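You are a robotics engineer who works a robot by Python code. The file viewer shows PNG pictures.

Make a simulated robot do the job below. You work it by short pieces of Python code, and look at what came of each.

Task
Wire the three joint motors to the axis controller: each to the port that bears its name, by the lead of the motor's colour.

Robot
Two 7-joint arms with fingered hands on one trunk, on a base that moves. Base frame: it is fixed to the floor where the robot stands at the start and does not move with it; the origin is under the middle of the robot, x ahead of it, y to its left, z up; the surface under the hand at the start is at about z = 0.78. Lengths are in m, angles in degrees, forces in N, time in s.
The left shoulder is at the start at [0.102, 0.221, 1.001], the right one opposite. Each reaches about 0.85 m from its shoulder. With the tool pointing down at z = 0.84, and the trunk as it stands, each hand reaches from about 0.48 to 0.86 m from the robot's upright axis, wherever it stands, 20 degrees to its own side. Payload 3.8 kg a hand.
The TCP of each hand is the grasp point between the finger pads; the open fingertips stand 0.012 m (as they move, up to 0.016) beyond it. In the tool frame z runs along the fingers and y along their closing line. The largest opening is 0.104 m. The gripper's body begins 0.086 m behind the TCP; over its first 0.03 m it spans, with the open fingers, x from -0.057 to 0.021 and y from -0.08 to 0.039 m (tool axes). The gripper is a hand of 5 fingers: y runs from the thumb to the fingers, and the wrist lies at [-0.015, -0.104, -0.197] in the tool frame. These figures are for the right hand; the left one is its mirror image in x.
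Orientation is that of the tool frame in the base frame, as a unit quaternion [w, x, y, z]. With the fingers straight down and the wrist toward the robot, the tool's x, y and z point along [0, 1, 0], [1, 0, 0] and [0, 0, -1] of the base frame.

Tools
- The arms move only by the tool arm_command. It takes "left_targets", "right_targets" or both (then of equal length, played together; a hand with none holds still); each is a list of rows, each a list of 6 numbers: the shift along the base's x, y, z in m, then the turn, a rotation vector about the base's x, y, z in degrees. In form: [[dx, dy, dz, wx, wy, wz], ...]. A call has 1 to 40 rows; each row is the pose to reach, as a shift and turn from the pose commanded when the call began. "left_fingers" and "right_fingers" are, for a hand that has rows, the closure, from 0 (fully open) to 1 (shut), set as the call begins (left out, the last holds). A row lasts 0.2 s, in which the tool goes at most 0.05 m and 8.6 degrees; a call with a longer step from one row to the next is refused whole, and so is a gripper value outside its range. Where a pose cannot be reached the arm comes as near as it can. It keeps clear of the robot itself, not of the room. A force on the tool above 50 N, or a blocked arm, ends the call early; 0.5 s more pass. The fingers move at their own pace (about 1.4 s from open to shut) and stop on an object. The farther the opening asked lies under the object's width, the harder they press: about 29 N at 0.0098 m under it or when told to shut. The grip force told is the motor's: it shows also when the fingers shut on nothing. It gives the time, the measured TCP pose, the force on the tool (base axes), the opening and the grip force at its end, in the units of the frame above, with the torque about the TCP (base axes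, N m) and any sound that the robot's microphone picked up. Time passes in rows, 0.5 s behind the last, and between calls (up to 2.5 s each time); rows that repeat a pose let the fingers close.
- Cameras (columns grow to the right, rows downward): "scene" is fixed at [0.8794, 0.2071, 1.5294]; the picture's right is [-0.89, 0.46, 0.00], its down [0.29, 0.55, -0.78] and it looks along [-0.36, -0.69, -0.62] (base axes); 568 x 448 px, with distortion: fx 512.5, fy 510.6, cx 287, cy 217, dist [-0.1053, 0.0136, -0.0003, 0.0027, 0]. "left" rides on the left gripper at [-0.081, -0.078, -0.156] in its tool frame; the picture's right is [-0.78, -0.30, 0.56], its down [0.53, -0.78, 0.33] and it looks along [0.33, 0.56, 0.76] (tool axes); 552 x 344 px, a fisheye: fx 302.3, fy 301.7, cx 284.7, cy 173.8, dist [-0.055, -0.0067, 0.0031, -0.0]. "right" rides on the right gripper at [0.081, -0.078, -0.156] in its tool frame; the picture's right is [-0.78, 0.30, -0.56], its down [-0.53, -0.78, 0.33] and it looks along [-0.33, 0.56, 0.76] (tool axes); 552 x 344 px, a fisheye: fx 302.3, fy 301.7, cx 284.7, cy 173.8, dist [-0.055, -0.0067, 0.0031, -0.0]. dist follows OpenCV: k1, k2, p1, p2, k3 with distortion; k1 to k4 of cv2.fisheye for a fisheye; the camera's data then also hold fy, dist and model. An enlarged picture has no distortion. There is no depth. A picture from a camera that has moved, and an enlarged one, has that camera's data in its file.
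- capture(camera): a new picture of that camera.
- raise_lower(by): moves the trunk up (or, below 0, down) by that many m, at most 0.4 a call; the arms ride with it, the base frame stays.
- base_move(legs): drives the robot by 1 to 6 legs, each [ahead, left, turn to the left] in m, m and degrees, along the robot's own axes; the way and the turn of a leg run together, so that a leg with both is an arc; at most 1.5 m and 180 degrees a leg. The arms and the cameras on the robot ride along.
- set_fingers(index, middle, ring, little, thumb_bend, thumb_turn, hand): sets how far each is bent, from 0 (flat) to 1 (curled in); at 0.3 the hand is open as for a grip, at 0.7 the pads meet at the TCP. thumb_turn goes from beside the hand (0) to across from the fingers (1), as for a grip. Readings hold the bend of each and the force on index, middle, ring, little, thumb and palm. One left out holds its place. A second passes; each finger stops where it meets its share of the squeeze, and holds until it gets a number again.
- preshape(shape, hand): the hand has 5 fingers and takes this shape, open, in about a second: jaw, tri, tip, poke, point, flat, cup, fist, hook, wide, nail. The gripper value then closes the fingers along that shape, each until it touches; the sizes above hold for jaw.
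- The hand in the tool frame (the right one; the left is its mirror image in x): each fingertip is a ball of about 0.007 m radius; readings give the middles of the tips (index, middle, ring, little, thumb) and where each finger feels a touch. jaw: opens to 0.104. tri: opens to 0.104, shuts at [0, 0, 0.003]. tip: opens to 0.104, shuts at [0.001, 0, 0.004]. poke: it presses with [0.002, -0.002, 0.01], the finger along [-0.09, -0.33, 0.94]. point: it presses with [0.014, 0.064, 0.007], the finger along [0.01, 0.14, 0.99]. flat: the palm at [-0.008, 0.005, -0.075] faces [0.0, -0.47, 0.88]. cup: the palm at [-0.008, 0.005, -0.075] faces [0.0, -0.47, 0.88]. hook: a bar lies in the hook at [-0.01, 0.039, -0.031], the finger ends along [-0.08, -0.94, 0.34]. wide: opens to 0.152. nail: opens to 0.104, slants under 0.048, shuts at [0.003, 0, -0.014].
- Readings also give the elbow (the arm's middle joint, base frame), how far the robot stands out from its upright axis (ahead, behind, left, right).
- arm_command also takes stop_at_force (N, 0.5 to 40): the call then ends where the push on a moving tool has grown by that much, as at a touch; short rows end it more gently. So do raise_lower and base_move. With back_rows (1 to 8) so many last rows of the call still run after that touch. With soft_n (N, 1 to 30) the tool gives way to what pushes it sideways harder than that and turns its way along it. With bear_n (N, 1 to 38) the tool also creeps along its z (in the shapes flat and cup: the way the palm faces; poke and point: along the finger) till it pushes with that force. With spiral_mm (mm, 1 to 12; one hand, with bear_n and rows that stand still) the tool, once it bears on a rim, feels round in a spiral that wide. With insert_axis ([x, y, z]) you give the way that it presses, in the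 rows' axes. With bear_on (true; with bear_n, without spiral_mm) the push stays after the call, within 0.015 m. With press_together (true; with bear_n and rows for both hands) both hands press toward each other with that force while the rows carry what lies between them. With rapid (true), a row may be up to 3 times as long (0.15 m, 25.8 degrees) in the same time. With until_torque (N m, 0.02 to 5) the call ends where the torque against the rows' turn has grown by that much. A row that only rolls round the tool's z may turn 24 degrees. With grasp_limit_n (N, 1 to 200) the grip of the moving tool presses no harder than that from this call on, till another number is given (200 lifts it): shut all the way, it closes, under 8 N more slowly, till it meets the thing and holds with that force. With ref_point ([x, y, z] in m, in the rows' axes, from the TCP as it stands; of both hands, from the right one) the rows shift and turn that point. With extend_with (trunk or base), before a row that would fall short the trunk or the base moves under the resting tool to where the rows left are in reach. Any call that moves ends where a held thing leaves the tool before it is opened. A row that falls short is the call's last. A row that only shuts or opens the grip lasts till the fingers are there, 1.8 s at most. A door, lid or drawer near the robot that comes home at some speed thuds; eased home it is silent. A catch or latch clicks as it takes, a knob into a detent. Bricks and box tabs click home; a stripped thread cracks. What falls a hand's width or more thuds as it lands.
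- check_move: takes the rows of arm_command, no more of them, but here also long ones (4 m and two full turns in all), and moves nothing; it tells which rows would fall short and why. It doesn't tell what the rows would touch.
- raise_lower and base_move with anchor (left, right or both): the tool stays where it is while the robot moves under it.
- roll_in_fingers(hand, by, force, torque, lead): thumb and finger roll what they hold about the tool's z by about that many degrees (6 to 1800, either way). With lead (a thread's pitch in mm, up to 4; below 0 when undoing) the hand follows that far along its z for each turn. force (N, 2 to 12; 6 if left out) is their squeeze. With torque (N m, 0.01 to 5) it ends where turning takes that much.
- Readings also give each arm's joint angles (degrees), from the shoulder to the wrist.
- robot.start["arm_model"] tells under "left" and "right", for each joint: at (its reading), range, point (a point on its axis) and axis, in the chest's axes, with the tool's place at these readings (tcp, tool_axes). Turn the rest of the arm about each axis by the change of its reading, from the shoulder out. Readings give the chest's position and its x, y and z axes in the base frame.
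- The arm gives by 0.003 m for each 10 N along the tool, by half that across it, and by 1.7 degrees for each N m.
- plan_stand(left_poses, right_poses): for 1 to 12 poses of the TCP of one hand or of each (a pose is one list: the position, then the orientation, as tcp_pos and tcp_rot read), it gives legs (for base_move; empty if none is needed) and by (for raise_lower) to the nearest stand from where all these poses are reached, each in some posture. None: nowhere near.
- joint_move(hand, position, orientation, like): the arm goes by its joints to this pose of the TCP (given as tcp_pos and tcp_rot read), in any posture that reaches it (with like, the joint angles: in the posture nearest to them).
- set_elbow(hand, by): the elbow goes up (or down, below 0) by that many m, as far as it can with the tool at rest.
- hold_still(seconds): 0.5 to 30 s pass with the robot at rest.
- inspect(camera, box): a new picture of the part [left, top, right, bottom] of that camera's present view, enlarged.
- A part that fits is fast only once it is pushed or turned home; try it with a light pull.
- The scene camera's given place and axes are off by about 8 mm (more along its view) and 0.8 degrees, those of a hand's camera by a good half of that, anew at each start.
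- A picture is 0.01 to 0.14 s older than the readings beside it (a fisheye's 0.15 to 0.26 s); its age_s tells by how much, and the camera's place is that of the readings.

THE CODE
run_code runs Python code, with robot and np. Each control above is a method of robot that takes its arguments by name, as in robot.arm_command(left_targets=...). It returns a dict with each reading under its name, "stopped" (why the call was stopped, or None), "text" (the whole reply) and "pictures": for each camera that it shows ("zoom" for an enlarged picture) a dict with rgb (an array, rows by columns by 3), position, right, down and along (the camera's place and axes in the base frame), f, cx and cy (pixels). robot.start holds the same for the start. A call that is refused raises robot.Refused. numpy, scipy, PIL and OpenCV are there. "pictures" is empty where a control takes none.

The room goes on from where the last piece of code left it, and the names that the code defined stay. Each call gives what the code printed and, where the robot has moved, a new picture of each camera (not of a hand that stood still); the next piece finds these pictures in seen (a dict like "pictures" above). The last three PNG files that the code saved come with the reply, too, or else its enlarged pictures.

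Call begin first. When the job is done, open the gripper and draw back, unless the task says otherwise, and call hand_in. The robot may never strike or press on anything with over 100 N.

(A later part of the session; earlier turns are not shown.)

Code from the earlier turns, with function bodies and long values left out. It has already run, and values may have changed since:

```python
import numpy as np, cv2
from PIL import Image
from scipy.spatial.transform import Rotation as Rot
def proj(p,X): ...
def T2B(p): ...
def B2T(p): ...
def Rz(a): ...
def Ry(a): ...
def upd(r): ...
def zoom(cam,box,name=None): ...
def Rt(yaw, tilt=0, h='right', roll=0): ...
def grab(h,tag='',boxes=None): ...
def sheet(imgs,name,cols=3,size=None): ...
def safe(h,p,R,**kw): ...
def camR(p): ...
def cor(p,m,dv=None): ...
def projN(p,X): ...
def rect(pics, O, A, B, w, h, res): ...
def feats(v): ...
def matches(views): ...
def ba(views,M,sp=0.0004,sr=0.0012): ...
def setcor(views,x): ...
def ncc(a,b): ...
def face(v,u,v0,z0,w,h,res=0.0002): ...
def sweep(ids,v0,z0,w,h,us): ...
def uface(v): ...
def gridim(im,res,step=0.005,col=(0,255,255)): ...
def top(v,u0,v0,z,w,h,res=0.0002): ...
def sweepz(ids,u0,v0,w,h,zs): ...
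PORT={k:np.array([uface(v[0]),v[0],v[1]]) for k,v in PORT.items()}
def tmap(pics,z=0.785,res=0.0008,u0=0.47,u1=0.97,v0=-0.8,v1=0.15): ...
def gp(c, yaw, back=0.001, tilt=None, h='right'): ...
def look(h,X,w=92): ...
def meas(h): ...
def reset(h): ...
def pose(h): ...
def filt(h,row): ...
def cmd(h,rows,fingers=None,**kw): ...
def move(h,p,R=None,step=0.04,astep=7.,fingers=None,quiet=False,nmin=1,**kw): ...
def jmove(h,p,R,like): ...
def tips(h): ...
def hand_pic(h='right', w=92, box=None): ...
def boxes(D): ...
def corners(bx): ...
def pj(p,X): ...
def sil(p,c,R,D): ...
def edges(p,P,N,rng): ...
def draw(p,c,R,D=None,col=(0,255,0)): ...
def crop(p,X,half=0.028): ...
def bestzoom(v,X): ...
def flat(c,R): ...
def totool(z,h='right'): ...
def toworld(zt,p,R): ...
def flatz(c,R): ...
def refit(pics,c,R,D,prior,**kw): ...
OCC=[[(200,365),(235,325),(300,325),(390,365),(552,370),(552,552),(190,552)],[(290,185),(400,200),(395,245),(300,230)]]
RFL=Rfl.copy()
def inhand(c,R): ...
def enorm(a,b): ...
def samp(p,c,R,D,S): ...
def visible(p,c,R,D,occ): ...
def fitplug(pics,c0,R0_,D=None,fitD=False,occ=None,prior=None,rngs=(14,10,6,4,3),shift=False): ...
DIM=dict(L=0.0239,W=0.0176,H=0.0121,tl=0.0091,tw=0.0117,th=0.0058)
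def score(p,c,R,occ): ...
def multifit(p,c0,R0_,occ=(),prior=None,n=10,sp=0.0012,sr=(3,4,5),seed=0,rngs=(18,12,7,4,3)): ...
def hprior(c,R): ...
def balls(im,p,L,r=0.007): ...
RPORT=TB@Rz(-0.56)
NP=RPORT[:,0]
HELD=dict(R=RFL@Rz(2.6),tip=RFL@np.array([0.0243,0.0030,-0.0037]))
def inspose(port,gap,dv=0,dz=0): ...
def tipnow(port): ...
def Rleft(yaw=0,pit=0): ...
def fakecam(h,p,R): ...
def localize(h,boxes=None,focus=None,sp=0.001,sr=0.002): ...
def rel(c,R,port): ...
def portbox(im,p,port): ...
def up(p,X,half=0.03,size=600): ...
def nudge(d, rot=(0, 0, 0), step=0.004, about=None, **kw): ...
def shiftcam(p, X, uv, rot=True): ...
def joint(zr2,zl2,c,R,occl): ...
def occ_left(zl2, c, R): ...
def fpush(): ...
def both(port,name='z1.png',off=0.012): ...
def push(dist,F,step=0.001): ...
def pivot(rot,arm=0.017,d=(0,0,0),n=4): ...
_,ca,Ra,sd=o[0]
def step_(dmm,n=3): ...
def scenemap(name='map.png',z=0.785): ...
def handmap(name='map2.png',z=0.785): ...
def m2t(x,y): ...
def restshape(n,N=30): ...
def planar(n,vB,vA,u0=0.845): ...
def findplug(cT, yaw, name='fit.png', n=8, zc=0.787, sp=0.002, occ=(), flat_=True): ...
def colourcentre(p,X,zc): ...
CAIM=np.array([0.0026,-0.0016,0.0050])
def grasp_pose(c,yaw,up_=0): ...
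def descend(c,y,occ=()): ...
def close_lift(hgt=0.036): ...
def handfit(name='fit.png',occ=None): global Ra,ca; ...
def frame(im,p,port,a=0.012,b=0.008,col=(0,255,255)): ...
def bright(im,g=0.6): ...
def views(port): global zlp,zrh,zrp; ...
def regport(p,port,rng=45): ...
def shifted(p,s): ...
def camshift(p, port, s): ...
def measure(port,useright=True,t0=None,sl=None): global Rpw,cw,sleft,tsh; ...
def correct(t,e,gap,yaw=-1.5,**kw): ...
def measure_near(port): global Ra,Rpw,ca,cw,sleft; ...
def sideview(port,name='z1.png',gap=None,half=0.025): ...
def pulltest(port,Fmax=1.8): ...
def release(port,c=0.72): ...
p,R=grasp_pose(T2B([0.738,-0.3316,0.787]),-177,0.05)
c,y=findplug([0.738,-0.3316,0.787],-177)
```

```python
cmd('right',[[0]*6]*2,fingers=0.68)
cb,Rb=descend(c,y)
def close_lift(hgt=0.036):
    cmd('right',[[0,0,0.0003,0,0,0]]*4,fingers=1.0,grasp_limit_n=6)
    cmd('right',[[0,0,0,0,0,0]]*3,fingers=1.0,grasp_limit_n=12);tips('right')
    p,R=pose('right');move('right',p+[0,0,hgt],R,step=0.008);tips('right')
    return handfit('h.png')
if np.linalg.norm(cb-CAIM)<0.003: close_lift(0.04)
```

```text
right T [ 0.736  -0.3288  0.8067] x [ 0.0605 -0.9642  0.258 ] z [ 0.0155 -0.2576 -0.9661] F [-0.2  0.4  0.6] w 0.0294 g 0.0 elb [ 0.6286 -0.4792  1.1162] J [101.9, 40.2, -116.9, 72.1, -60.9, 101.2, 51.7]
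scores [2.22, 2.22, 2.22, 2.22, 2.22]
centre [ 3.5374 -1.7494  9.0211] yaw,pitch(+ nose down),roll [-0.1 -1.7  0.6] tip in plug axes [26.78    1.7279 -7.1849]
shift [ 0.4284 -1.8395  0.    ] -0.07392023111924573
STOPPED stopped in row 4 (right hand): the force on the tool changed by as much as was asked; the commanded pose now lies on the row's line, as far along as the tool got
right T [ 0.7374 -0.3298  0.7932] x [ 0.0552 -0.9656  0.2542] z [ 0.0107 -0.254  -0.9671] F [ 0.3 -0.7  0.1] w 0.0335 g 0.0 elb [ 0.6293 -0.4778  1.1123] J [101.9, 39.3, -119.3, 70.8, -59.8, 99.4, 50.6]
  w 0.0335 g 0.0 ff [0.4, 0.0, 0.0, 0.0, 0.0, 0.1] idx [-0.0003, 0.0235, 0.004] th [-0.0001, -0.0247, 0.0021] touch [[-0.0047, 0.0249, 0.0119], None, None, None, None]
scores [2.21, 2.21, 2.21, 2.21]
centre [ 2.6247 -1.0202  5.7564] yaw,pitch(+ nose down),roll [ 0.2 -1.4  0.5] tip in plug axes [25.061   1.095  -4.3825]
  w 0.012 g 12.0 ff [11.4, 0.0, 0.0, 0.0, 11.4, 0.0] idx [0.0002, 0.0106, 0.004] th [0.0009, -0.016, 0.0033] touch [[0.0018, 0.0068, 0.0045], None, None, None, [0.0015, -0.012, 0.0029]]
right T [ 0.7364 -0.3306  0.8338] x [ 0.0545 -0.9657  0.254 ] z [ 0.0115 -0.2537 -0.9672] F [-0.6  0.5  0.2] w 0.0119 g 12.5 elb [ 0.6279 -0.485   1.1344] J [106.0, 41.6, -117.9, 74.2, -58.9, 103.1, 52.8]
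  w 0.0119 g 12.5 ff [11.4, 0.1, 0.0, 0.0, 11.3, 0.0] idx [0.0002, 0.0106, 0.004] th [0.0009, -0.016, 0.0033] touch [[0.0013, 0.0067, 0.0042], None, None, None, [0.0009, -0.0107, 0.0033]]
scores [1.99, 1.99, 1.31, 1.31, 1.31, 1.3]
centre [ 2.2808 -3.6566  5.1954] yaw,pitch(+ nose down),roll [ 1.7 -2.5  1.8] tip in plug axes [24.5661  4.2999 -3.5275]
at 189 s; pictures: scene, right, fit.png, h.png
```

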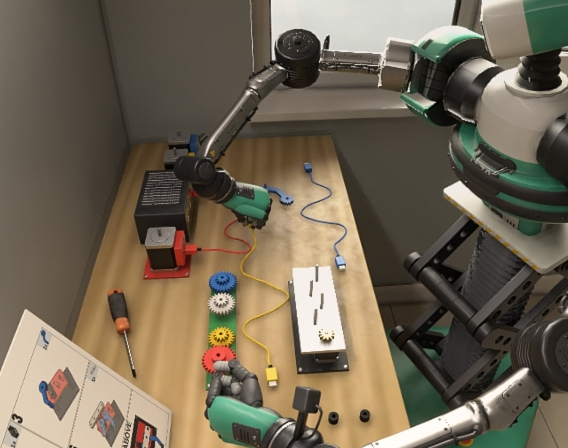

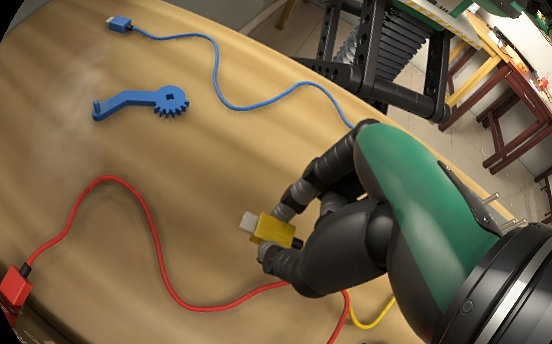

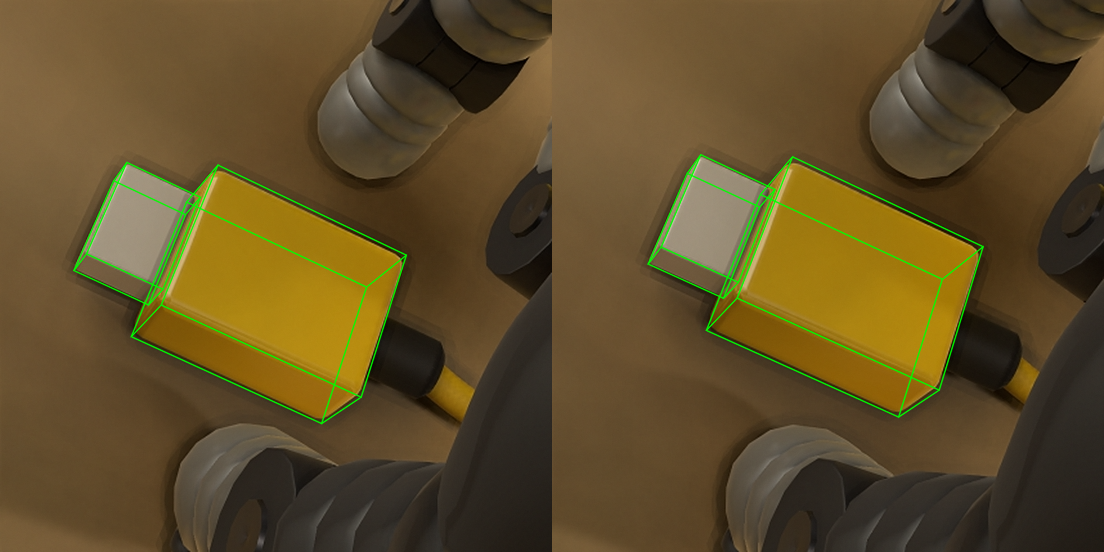

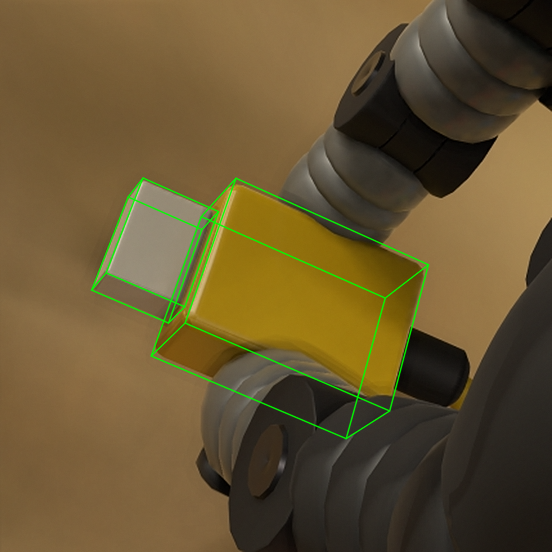

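```python
safe('right',T2B([0.735,-0.335,0.91]),Rt(-176,15),step=0.015)
safe('right',T2B([0.74,-0.45,0.915]),Rt(-176,15),step=0.012)
ps=scenemap();f=robot.capture(camera='left')['pictures']['left'];a=zoom('left',[300,190,480,344],'z1.png')
```

```text
right T [ 0.7348 -0.3345  0.9101] x [ 0.066  -0.9637  0.2587] z [ 0.0183 -0.2581 -0.9659] F [-0.4  0.2 -0.4] w 0.0119 g 11.7 elb [ 0.6187 -0.5009  1.1639] J [113.4, 44.8, -115.0, 78.6, -56.8, 111.2, 56.3]
right T [ 0.7409 -0.4499  0.9149] x [ 0.0699 -0.9622  0.2631] z [ 0.0186 -0.2625 -0.9648] F [-1.2  0.2 -0.1] w 0.0117 g 12.3 elb [ 0.5854 -0.5749  1.1586] J [118.2, 60.4, -118.9, 84.1, -65.6, 115.8, 46.2]
at 194 s; pictures: scene, right, map.png, z1.png
```

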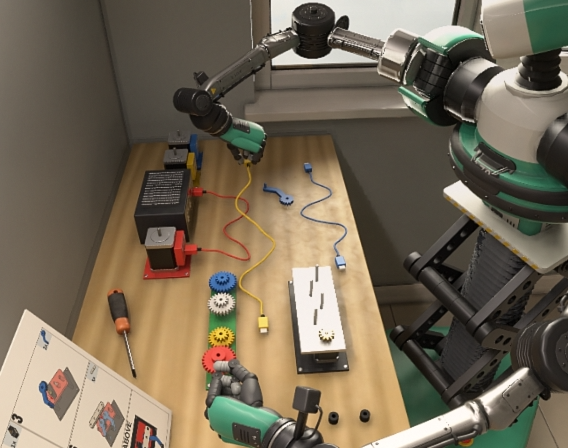

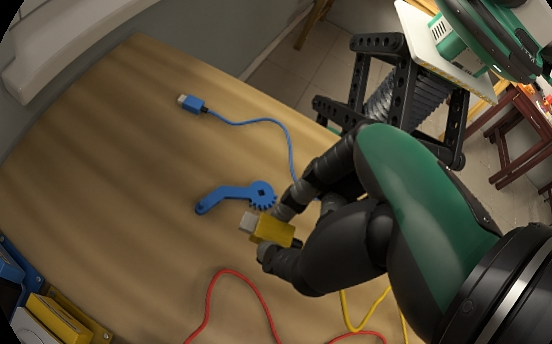

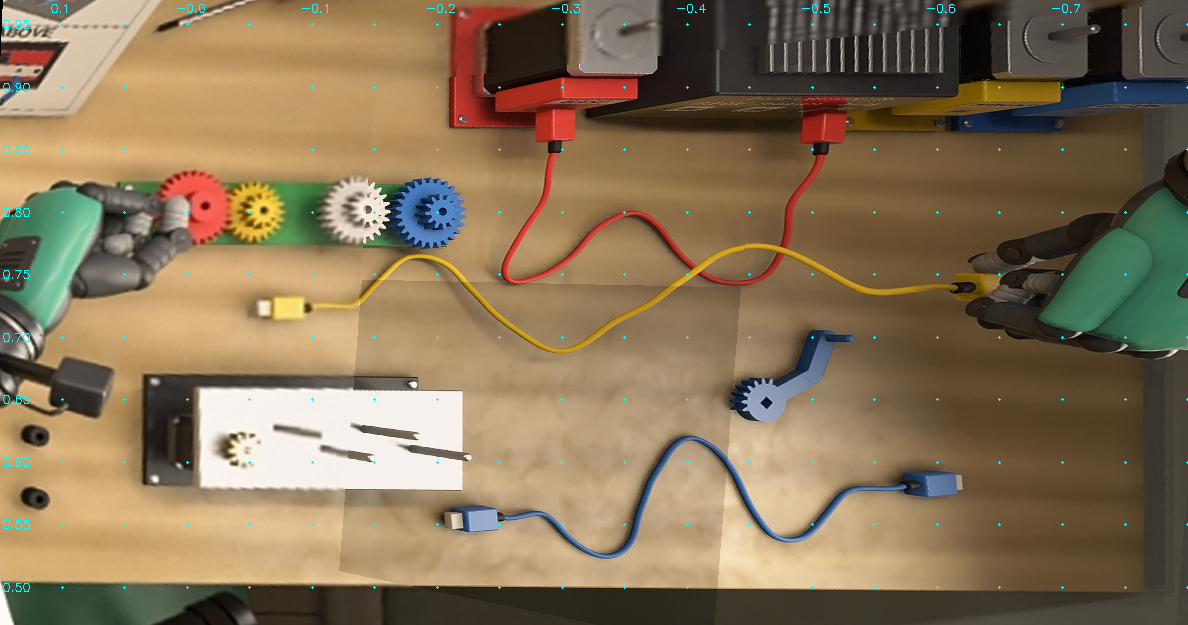

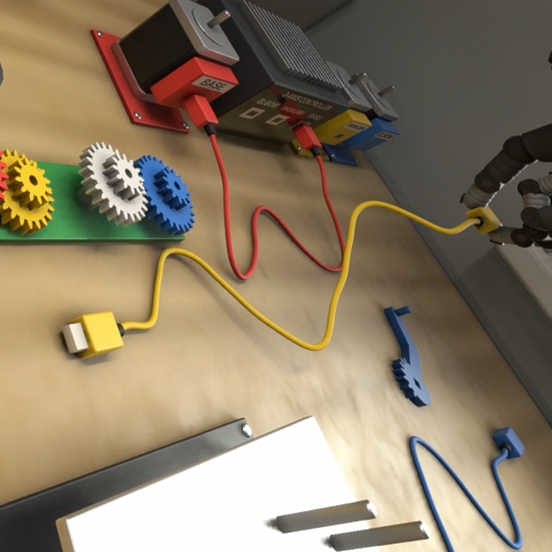

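```python
safe('right',T2B([0.725,-0.54,0.935]),Rt(-160,15),step=0.012,astep=4)
ps=scenemap();a=zoom('left',[300,190,480,344],'z1.png')
```

```text
NOT MOVED right hand would fall short: row 3 (row 3: joint 3, 6 at its end (1 is at the shoulder); short by 0.008 m and 1.0 degrees; another posture of the arm reaches the last pose; with extend_with the robot looks for a place from which the rows are in reach)
at 194 s; pictures: scene, map.png, z1.png
```

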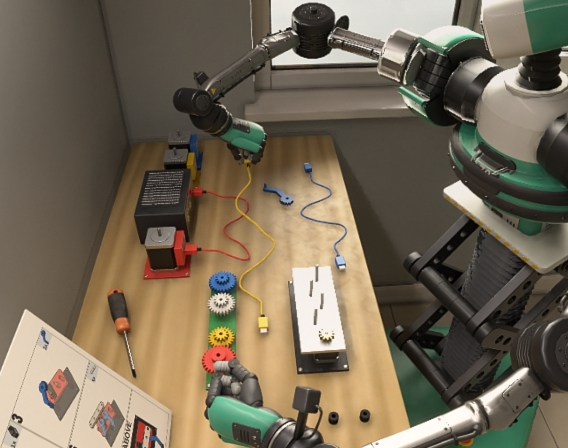

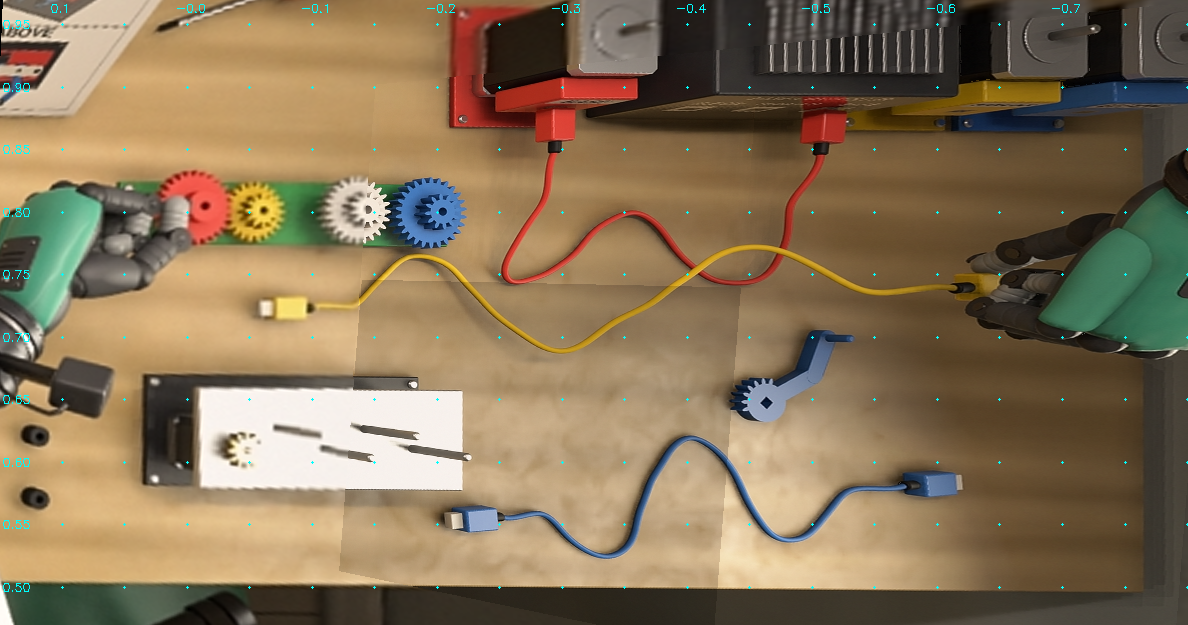

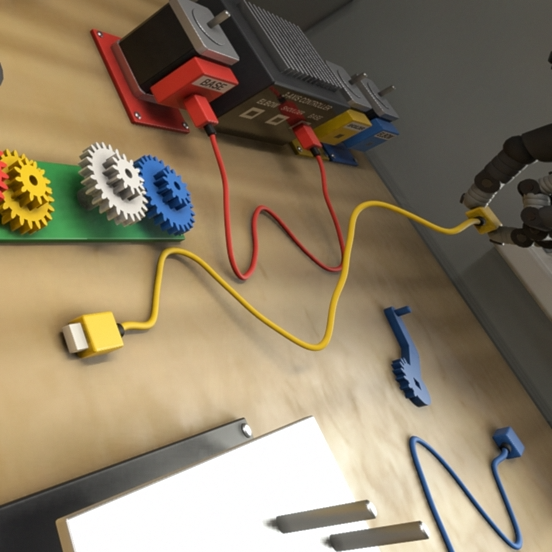

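```python
print(B2T(Rt(-160,15,roll=10)[:,2]),B2T(Rt(-160,15,roll=-10)[:,2]))
ok=safe('right',T2B([0.73,-0.54,0.93]),Rt(-160,15,roll=10),step=0.012,astep=4)
ps=scenemap();a=zoom('left',[300,190,480,344],'z1.png')
```

```text
[ 0.2504 -0.1801 -0.9513] [-0.076  -0.2989 -0.9513]
right T [ 0.7295 -0.5405  0.9297] x [ 0.3285 -0.9079  0.2603] z [ 0.249  -0.1826 -0.9511] F [-0.3 -0.5 -0.2] w 0.0112 g 12.1 elb [ 0.512  -0.6534  1.1541] J [143.6, 80.3, -136.7, 103.8, -86.1, 116.0, 27.2]
at 197 s; pictures: scene, right, map.png, z1.png
```

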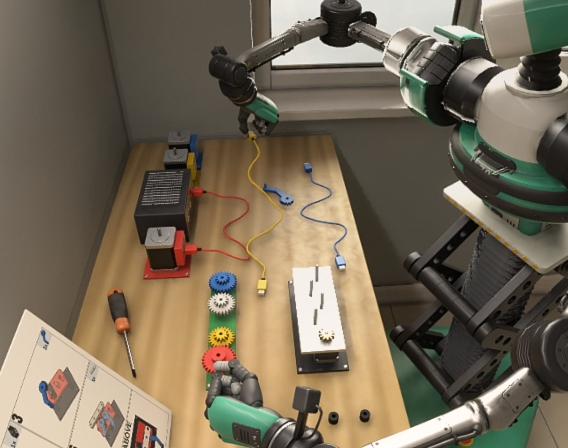

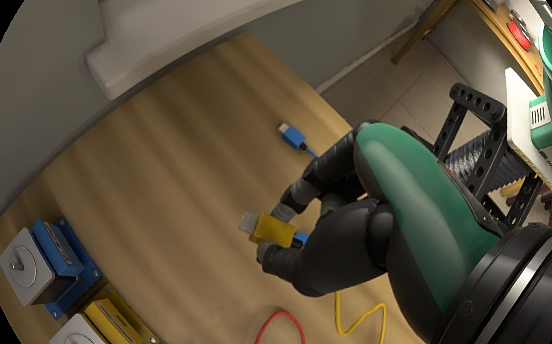

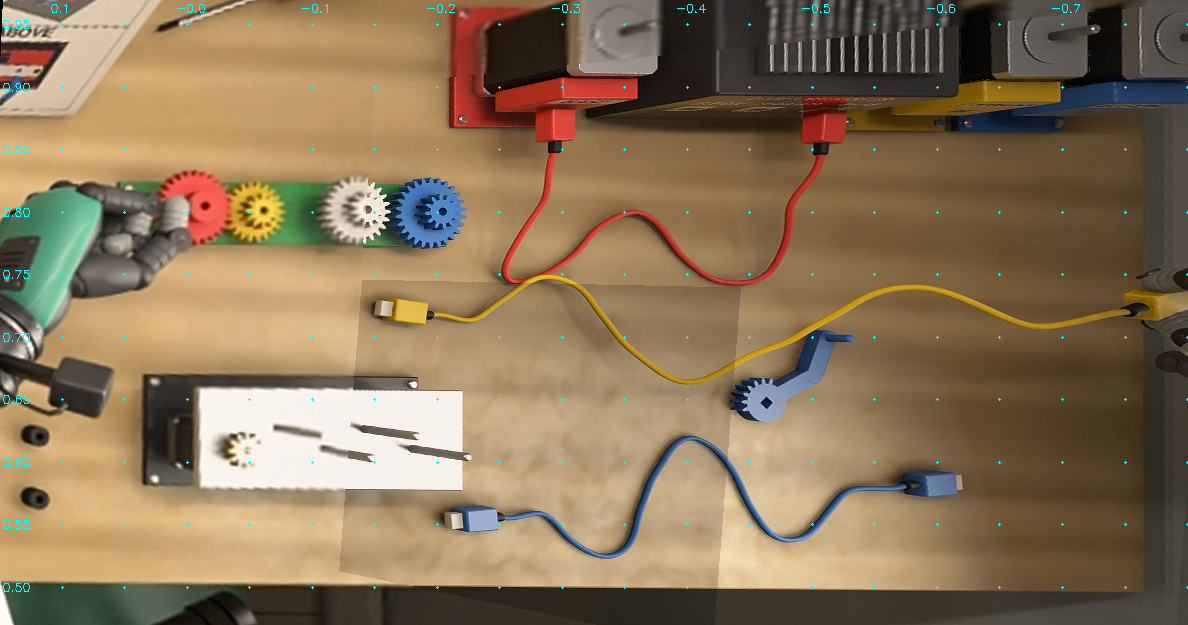

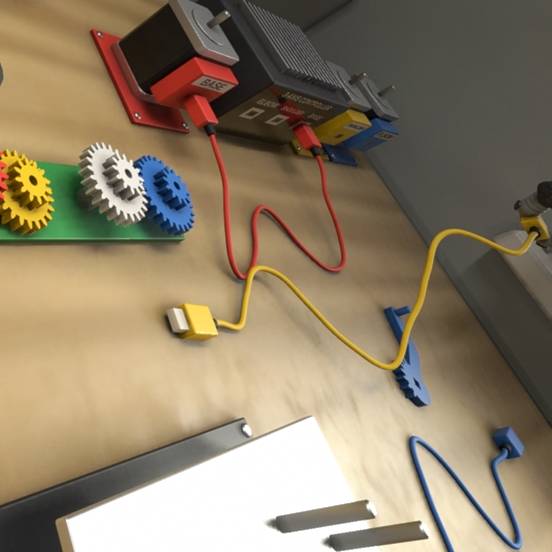

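```python
ok=safe('right',T2B([0.79,-0.575,0.915]),Rt(-130,15,roll=5),step=0.012,astep=4)
p,R=inspose('yellow',0.033)
if ok: ok=safe('right',p+[0,0,0.06],R,step=0.012,astep=4)
ps=scenemap();a=zoom('left',[340,200,500,344],'z1.png')
```

```text
right T [ 0.7902 -0.5756  0.9152] x [ 0.7382 -0.6233  0.2578] z [ 0.254  -0.0972 -0.9623] F [-1.  -0.2 -0.6] w 0.0112 g 11.5 elb [ 0.5208 -0.6462  1.1522] J [136.1, 78.6, -133.1, 97.3, -103.9, 110.9, -8.9]
right T [ 0.8197 -0.5714  0.8858] x [ 0.9721 -0.029   0.2327] z [ 0.2316 -0.0375 -0.9721] F [-0.8 -0.9  0.1] w 0.0112 g 11.9 elb [ 0.509  -0.6602  1.1313] J [129.6, 83.3, -129.5, 104.8, -124.7, 99.9, -40.0]
at 203 s; pictures: scene, right, map.png, z1.png
```

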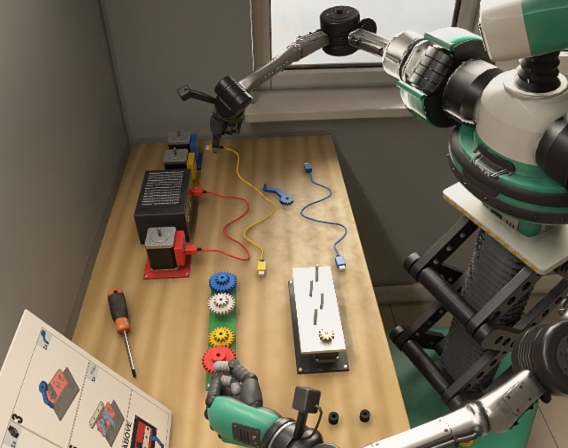

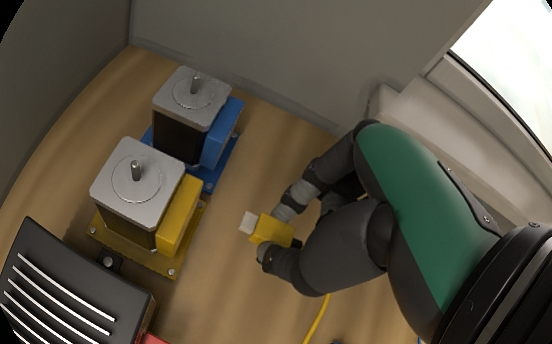

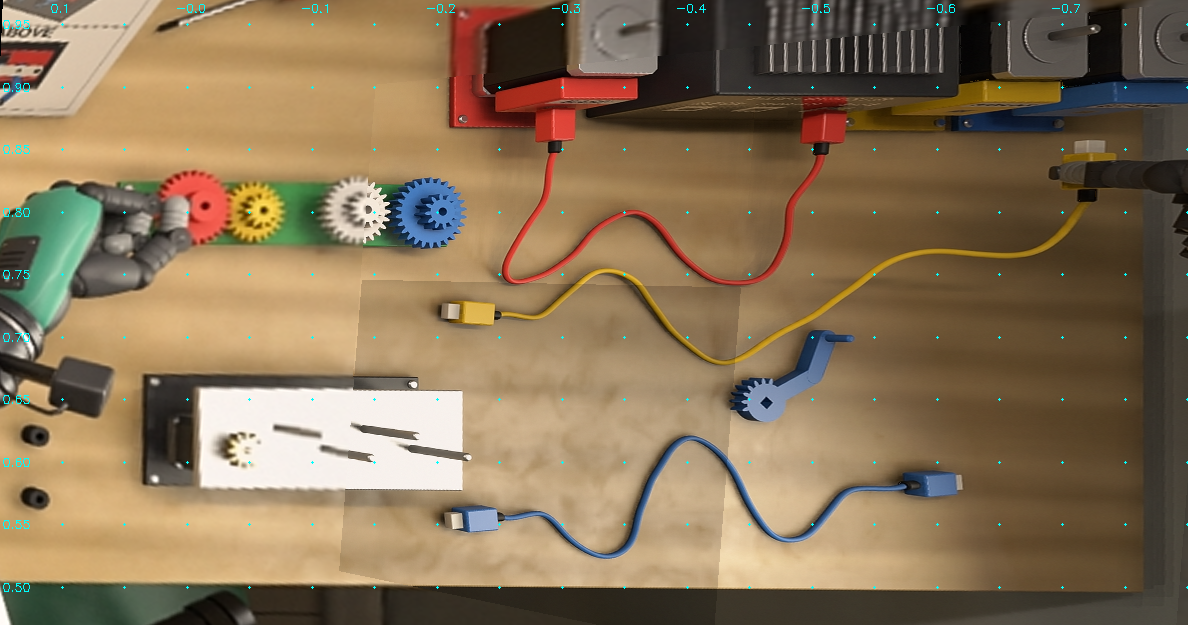

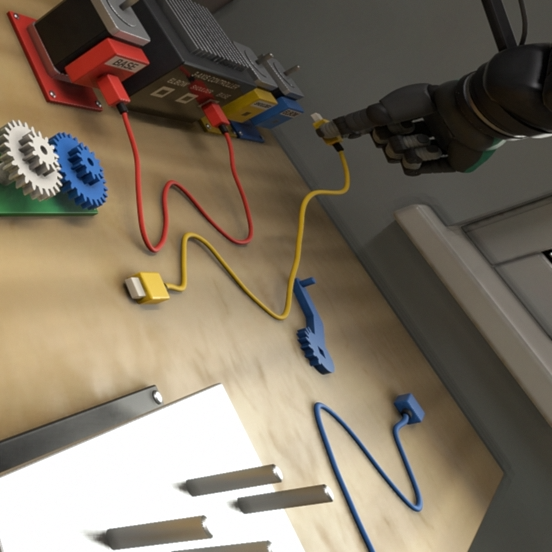

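```python
handfit('h.png')
p,R=inspose('yellow',0.031);safe('right',p,R,step=0.01,astep=3)
upd(robot.hold_still(seconds=0.6));tips('right')
t,e=measure('yellow');ps=scenemap()
```

```text
scores [1.84, 1.82, 1.81, 1.66, 1.12, 0.91]
centre [ 1.9768 -3.5865  5.8231] yaw,pitch(+ nose down),roll [-1.6  2.5  5.1] tip in plug axes [24.4335  2.9854 -6.0353]
right T [ 0.8227 -0.571   0.8257] x [0.9488 0.0464 0.3126] z [ 0.3153 -0.0765 -0.9459] F [0.8 0.7 0.4] w 0.0112 g 12.0 elb [ 0.517  -0.658   1.1243] J [121.2, 81.6, -133.1, 106.1, -133.1, 91.1, -30.9]
  w 0.0112 g 11.9 ff [11.1, 0.1, 0.0, 0.0, 11.2, 0.0] idx [0.0002, 0.0106, 0.004] th [0.0019, -0.0163, 0.0027] touch [[0.001, 0.0072, 0.0039], None, None, None, [0.0011, -0.0112, 0.0038]]
scores [1.96, 1.92, 1.92, 1.91, 1.22, 1.13]
centre [ 2.5893 -3.8458  5.2596] yaw,pitch(+ nose down),roll [ 0.6 -2.4 -0.9] tip in plug axes [24.8907  4.0709 -3.5373]
reg yellow [  3.1 -20.9] 0.83
reg yellow [-10.4  -0.8] 0.88
right cam shift [-0.8  2.  -1.2]
tip from port mm [-31.05   3.84   0.81] yaw,pitch(+down),roll [ 2.9 -5.7 -6. ]
score 4.031780984983445
tip from port mm [-31.07   3.95   1.  ] yaw,pitch(+down),roll [ 3.2 -6.2 -5.8]
at 205 s; pictures: scene, right, h.png, z1.png, map.png
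```

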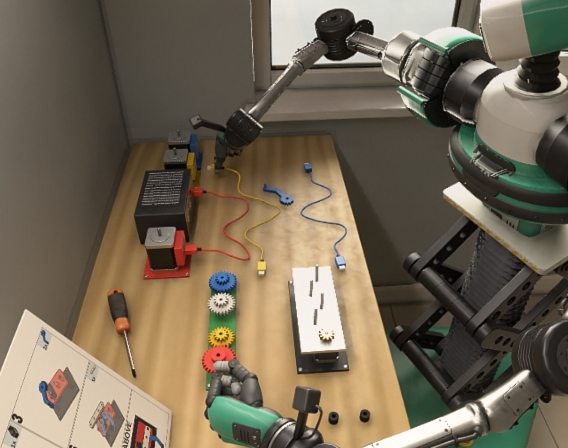

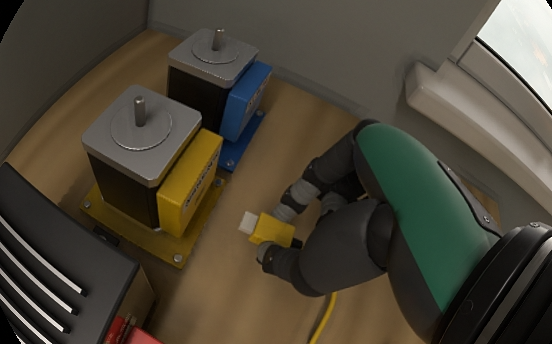

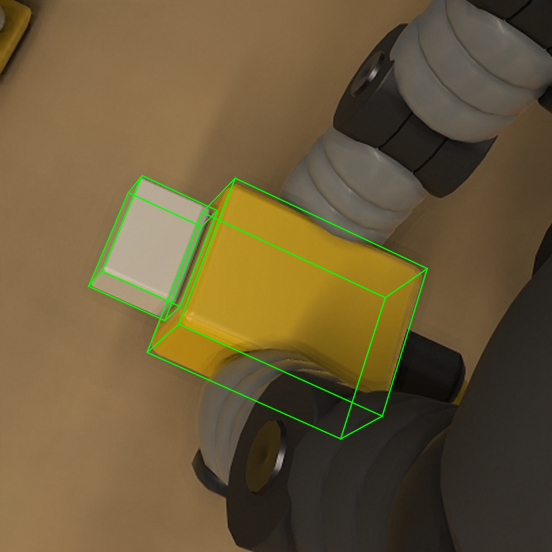

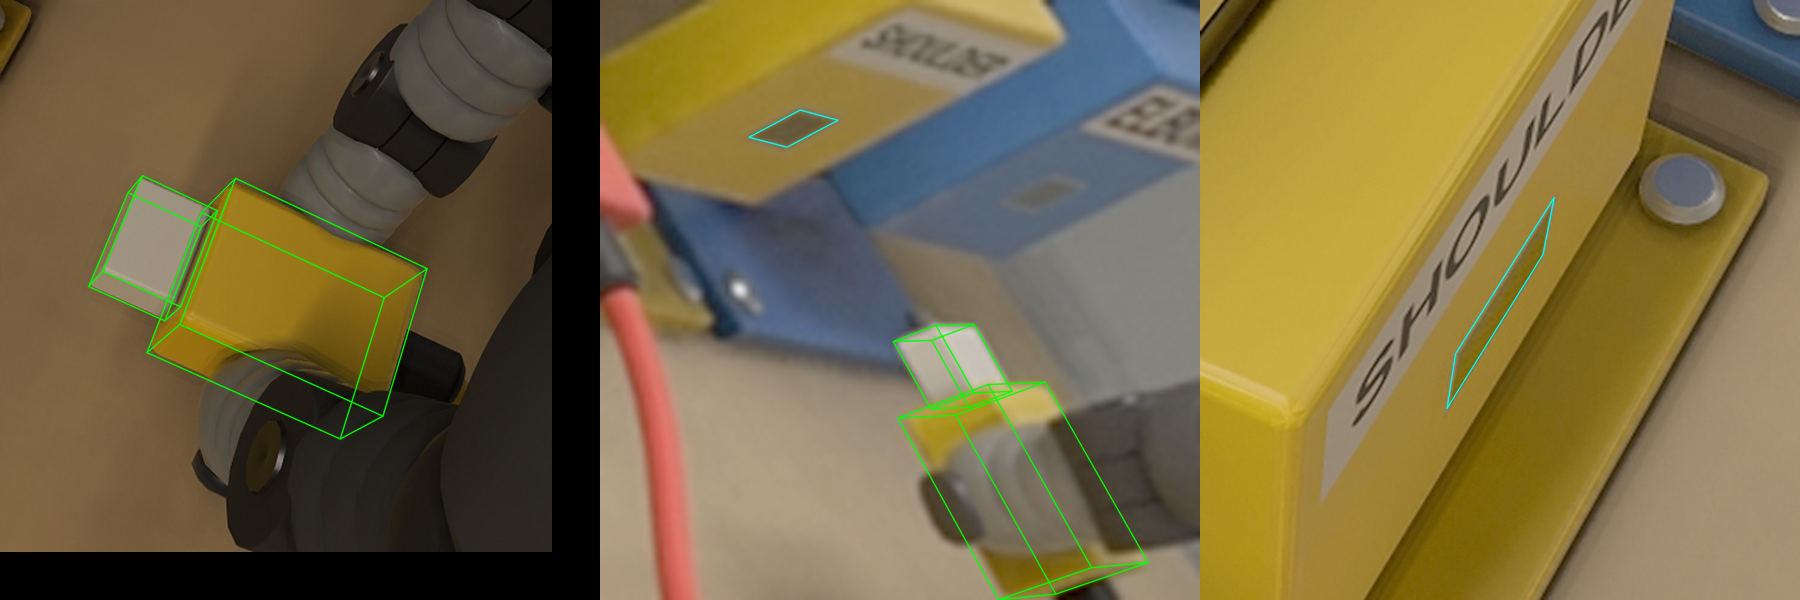

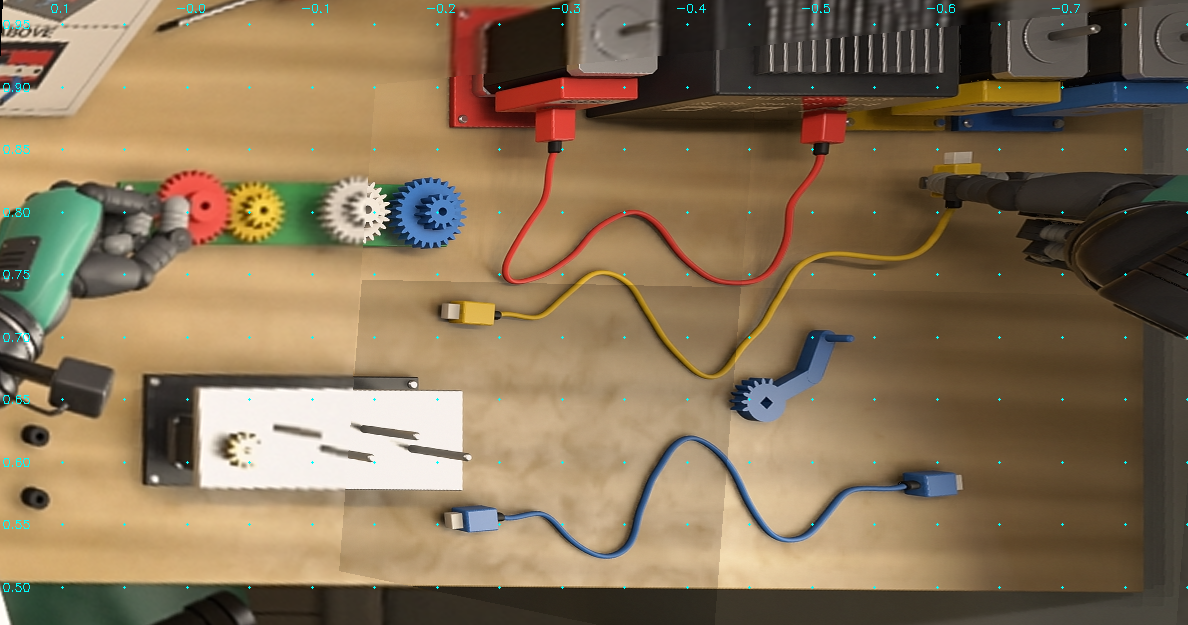

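```python
def handfit(name='fit.png',occ=None):
    global ca,Ra
    zt,zw=hand_pic()
    def pr(c,R):
        e=Rot.from_matrix(RFL.T@R).as_rotvec(degrees=True);return np.r_[(e-[0,-2,0])/[1.0,1.0,10],(c-[0.003,-0.003,0.0052])/[0.003,0.003,0.0003]]
    o=multifit(zt,CAIM+[0.0,-0.0015,0],RFL@Rz(1.5)@Ry(-2),OCC if occ is None else occ,prior=pr,n=6,sp=0.0008,sr=(1,1,4));_,ca,Ra,sd=o[0];inhand(ca,Ra)
    HELD['R']=Ra.copy();HELD['tip']=ca+Ra[:,0]*(DIM['L']/2+DIM['tl'])
    Image.fromarray(draw(zt,ca,Ra)).save(name)
correct(t,e,0.035);upd(robot.hold_still(seconds=0.6));tips('right')
t,e=measure('yellow')
```

```text
right T [ 0.8182 -0.5725  0.8272] x [ 0.975  -0.0676  0.2115] z [ 0.2122  0.0034 -0.9772] F [ 0.1  0.5 -0.3] w 0.0112 g 12.6 elb [ 0.5166 -0.654   1.1203] J [118.8, 81.9, -126.3, 101.3, -123.0, 92.5, -35.6]
  w 0.0112 g 11.6 ff [11.2, 0.1, 0.1, 0.0, 11.4, 0.1] idx [0.0002, 0.0106, 0.004] th [0.0019, -0.0163, 0.0027] touch [[0.0014, 0.0074, 0.0045], None, None, None, [0.0007, -0.0118, 0.0029]]
scores [1.87, 1.87, 1.87, 1.87, 1.87, 1.86]
centre [ 1.7948 -3.3693  6.2362] yaw,pitch(+ nose down),roll [-0.7  0.2  3.5] tip in plug axes [24.3907  3.1308 -5.6411]
reg yellow [ -0.1 -23.2] 0.81
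reg yellow [-10.4  -0.9] 0.88
right cam shift [-1.1  2.2 -1. ]
tip from port mm [-36.53  -0.23  -1.77] yaw,pitch(+down),roll [-3.7  2.9  4.3]
score 3.7866727121245205
tip from port mm [-36.25   0.33  -0.28] yaw,pitch(+down),roll [-3.1  0.9  5.7]
at 208 s; pictures: scene, right, h.png, z1.png
```

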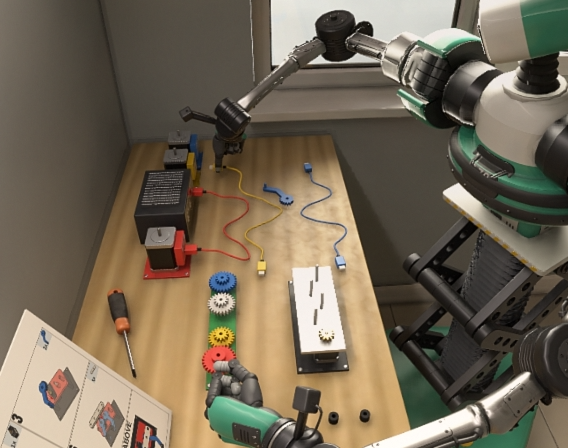

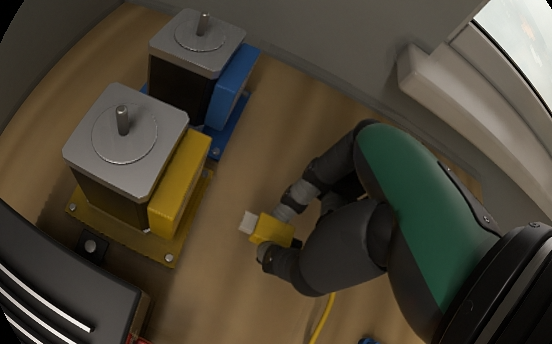

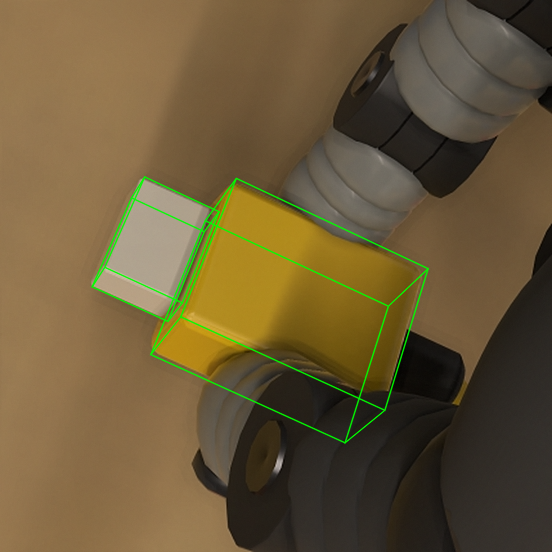

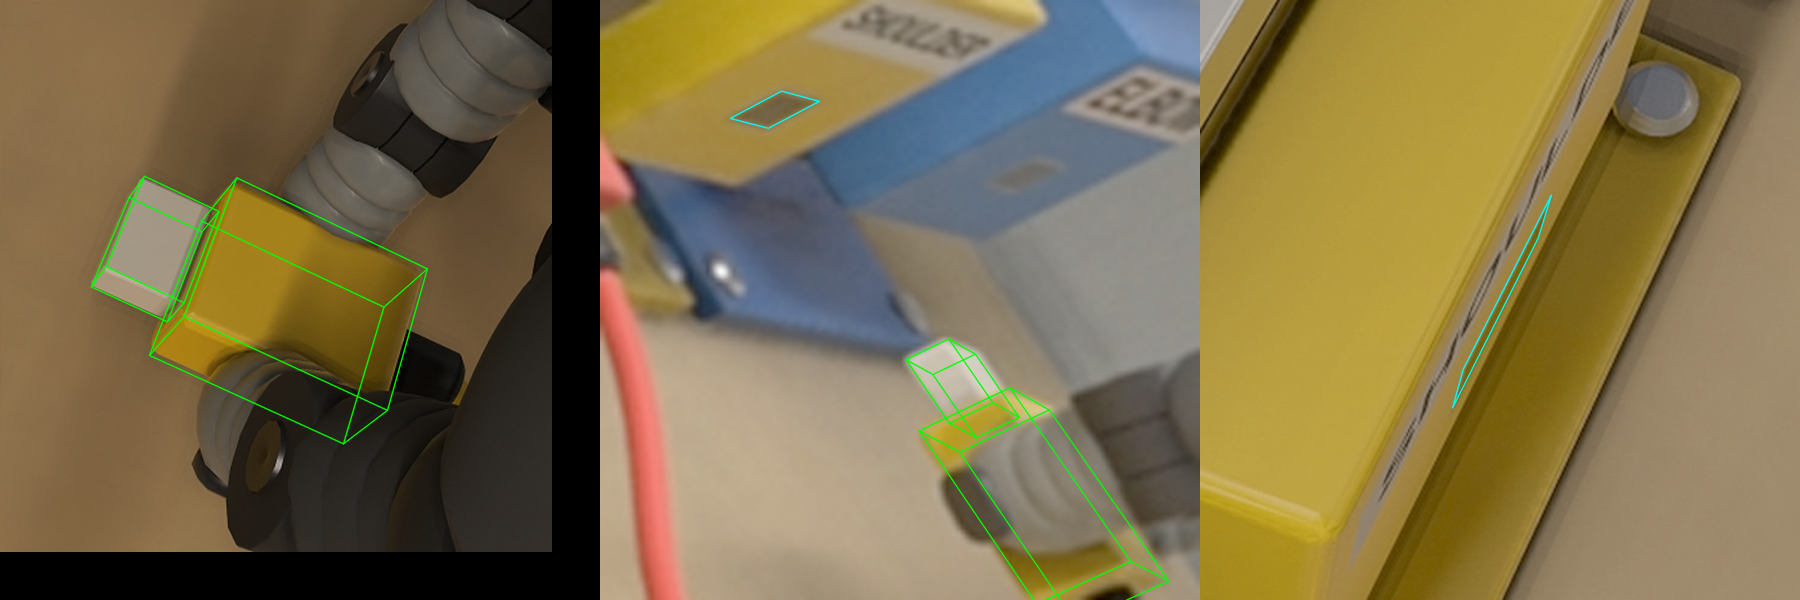

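```python
def leftref(port):
    global LB,LP
    X=T2B(PORT[port]);full=robot.capture(camera='left')['pictures']['left'];u,v=proj(full,X-NP*0.015)
    LB=[int(u-46),int(v-46),int(u-46)+92,int(v-46)+92];z=zoom('left',LB);LP=shifted(z,regport(z,port))
def leftpic():
    z=zoom('left',LB);return dict({k:v for k,v in LP.items() if k!='lab'},rgb=z['rgb'])
def sideview(port,name='z1.png',gap=None,half=0.025):
    zt,zr=hand_pic();X=T2B(PORT[port]);zl2=leftpic()
    b=up(zl2,X-NP*0.012,half);b['rgb']=bright(b['rgb']);ims=[zt['rgb'],b['rgb']]
    if gap is not None: ims.append(portbox(draw(b,X-NP*(DIM['L']/2+gap),RPORT),b,port))
    sheet(ims,name,cols=3);return zt
def sidefit(port,gap,name='z1.png'):
    # height and gap of the plug from the side view alone, plug taken as square to the port
    X=T2B(PORT[port]);zl2=leftpic();c0=X-NP*(DIM['L']/2+DIM['tl']+gap)
    pr=lambda c,R:np.r_[(RPORT.T@(c-c0))[1]/0.00005,Rot.from_matrix(RPORT.T@R).as_rotvec(degrees=True)/[0.2,1.5,0.3]]
    o=multifit(zl2,c0,RPORT,occ_left(zl2,c0,RPORT),prior=pr,n=8,sp=0.001,sr=(0,1,0),rngs=(12,8,5,3));_,c,R,sd=o[0];t,e=rel(c,R,port)
    b=up(zl2,X-NP*0.012,0.025);b['rgb']=bright(b['rgb']);zt,_=hand_pic()
    sheet([zt['rgb'],b['rgb'],portbox(draw(b,c,R),b,port)],name,cols=3);return t,e
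leftref('yellow')
nudge([31.2,-0.2,0],stop_at_force=3);upd(robot.hold_still(seconds=0.6));tips('right')
t,e=sidefit('yellow',0.005)
```

```text
reg yellow [-10.9  -1.2] 0.89
right T [ 0.8497 -0.5732  0.8272] x [ 0.9751 -0.0678  0.2111] z [ 0.2118  0.0035 -0.9773] F [ 0.4 -0.6 -0.2] w 0.0112 g 12.2 elb [ 0.5376 -0.6393  1.1289] J [116.6, 76.2, -125.4, 92.8, -120.1, 89.2, -37.9]
  w 0.0112 g 12.1 ff [11.1, 0.0, 0.1, 0.1, 11.2, 0.0] idx [0.0002, 0.0106, 0.004] th [0.0019, -0.0163, 0.0027] touch [[0.0001, 0.0066, 0.004], None, None, None, [0.0009, -0.0103, 0.0028]]
scores [2.05, 2.05, 2.05, 2.05, 2.05, 2.05, 2.04, 2.04]
tip from port mm [-3.97  0.01 -0.07] yaw,pitch(+down),roll [ 0.  -1.1  0. ]
at 210 s; pictures: scene, right, z1.png
```

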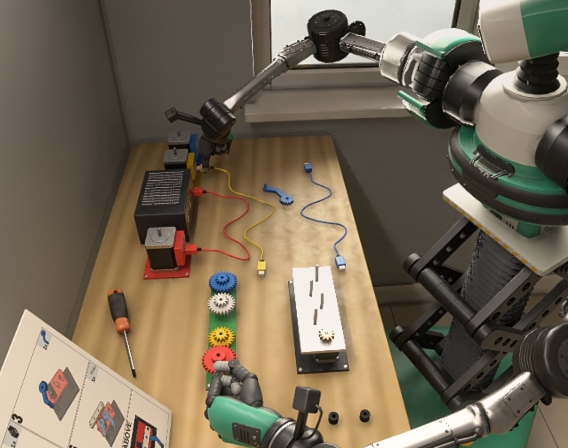

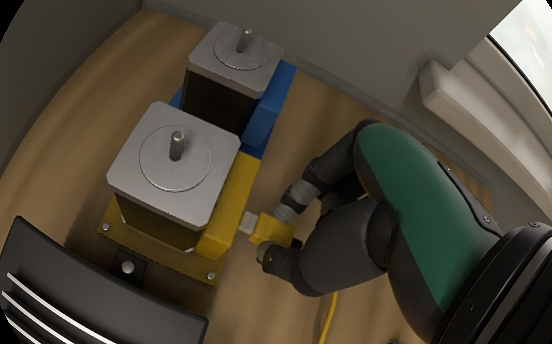

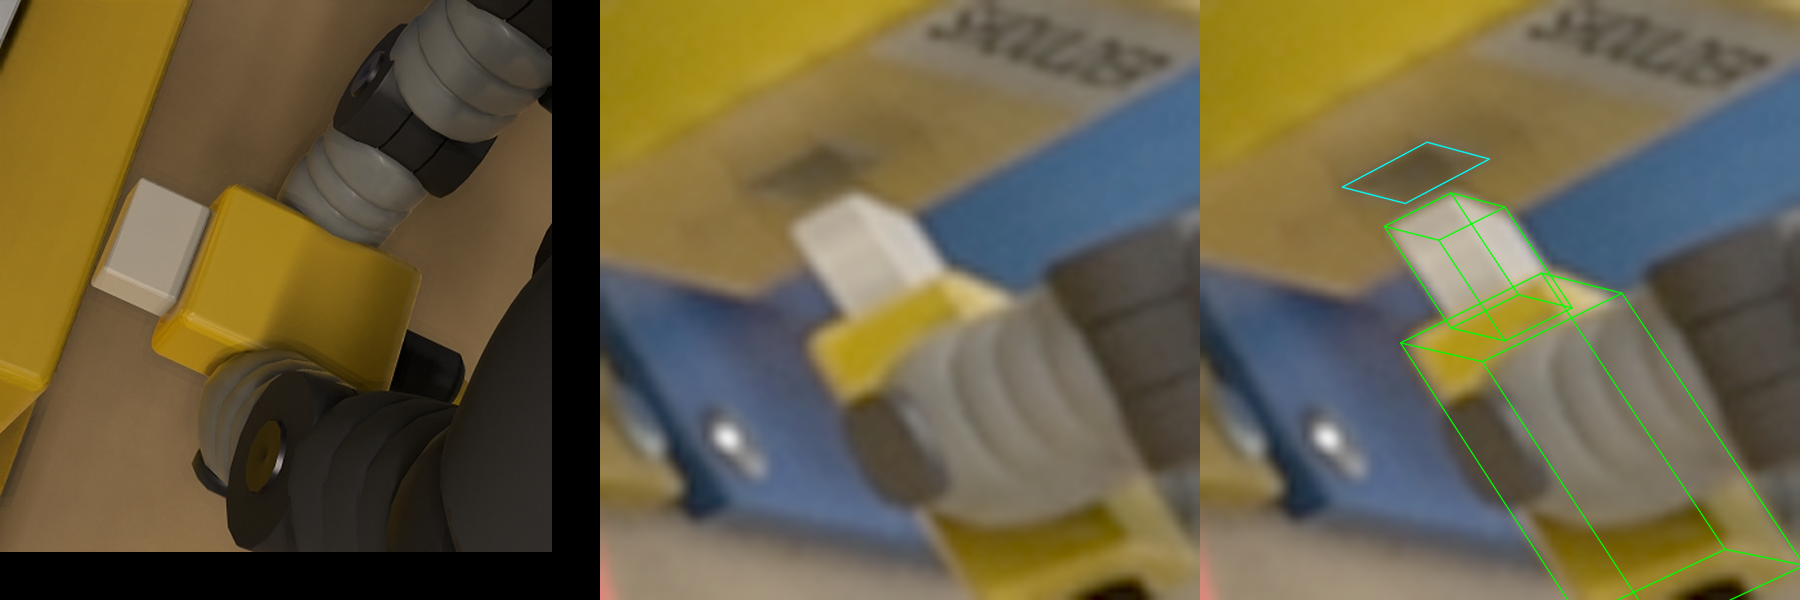

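```python
p_s=pose('right')[0]
r=push(0.010,4)
zt=sideview('yellow','z0.png',gap=0.007)
```

```text
STOPPED stopped in row 10 (right hand): the force on the tool changed by as much as was asked; the commanded pose now lies on the row's line, as far along as the tool got
went [8.4 0.4 0.4] F [-3.2 -0.6  1.4] T [-0.03  0.01  0.  ] []
  w 0.0111 g 12.3 ff [11.6, 0.1, 0.0, 0.0, 11.2, 0.0] idx [0.0002, 0.0106, 0.004] th [0.0002, -0.0153, 0.0028] touch [[0.001, 0.0073, 0.003], None, None, None, [0.0, -0.0112, 0.0026]]
at 213 s; pictures: scene, right, z0.png
```

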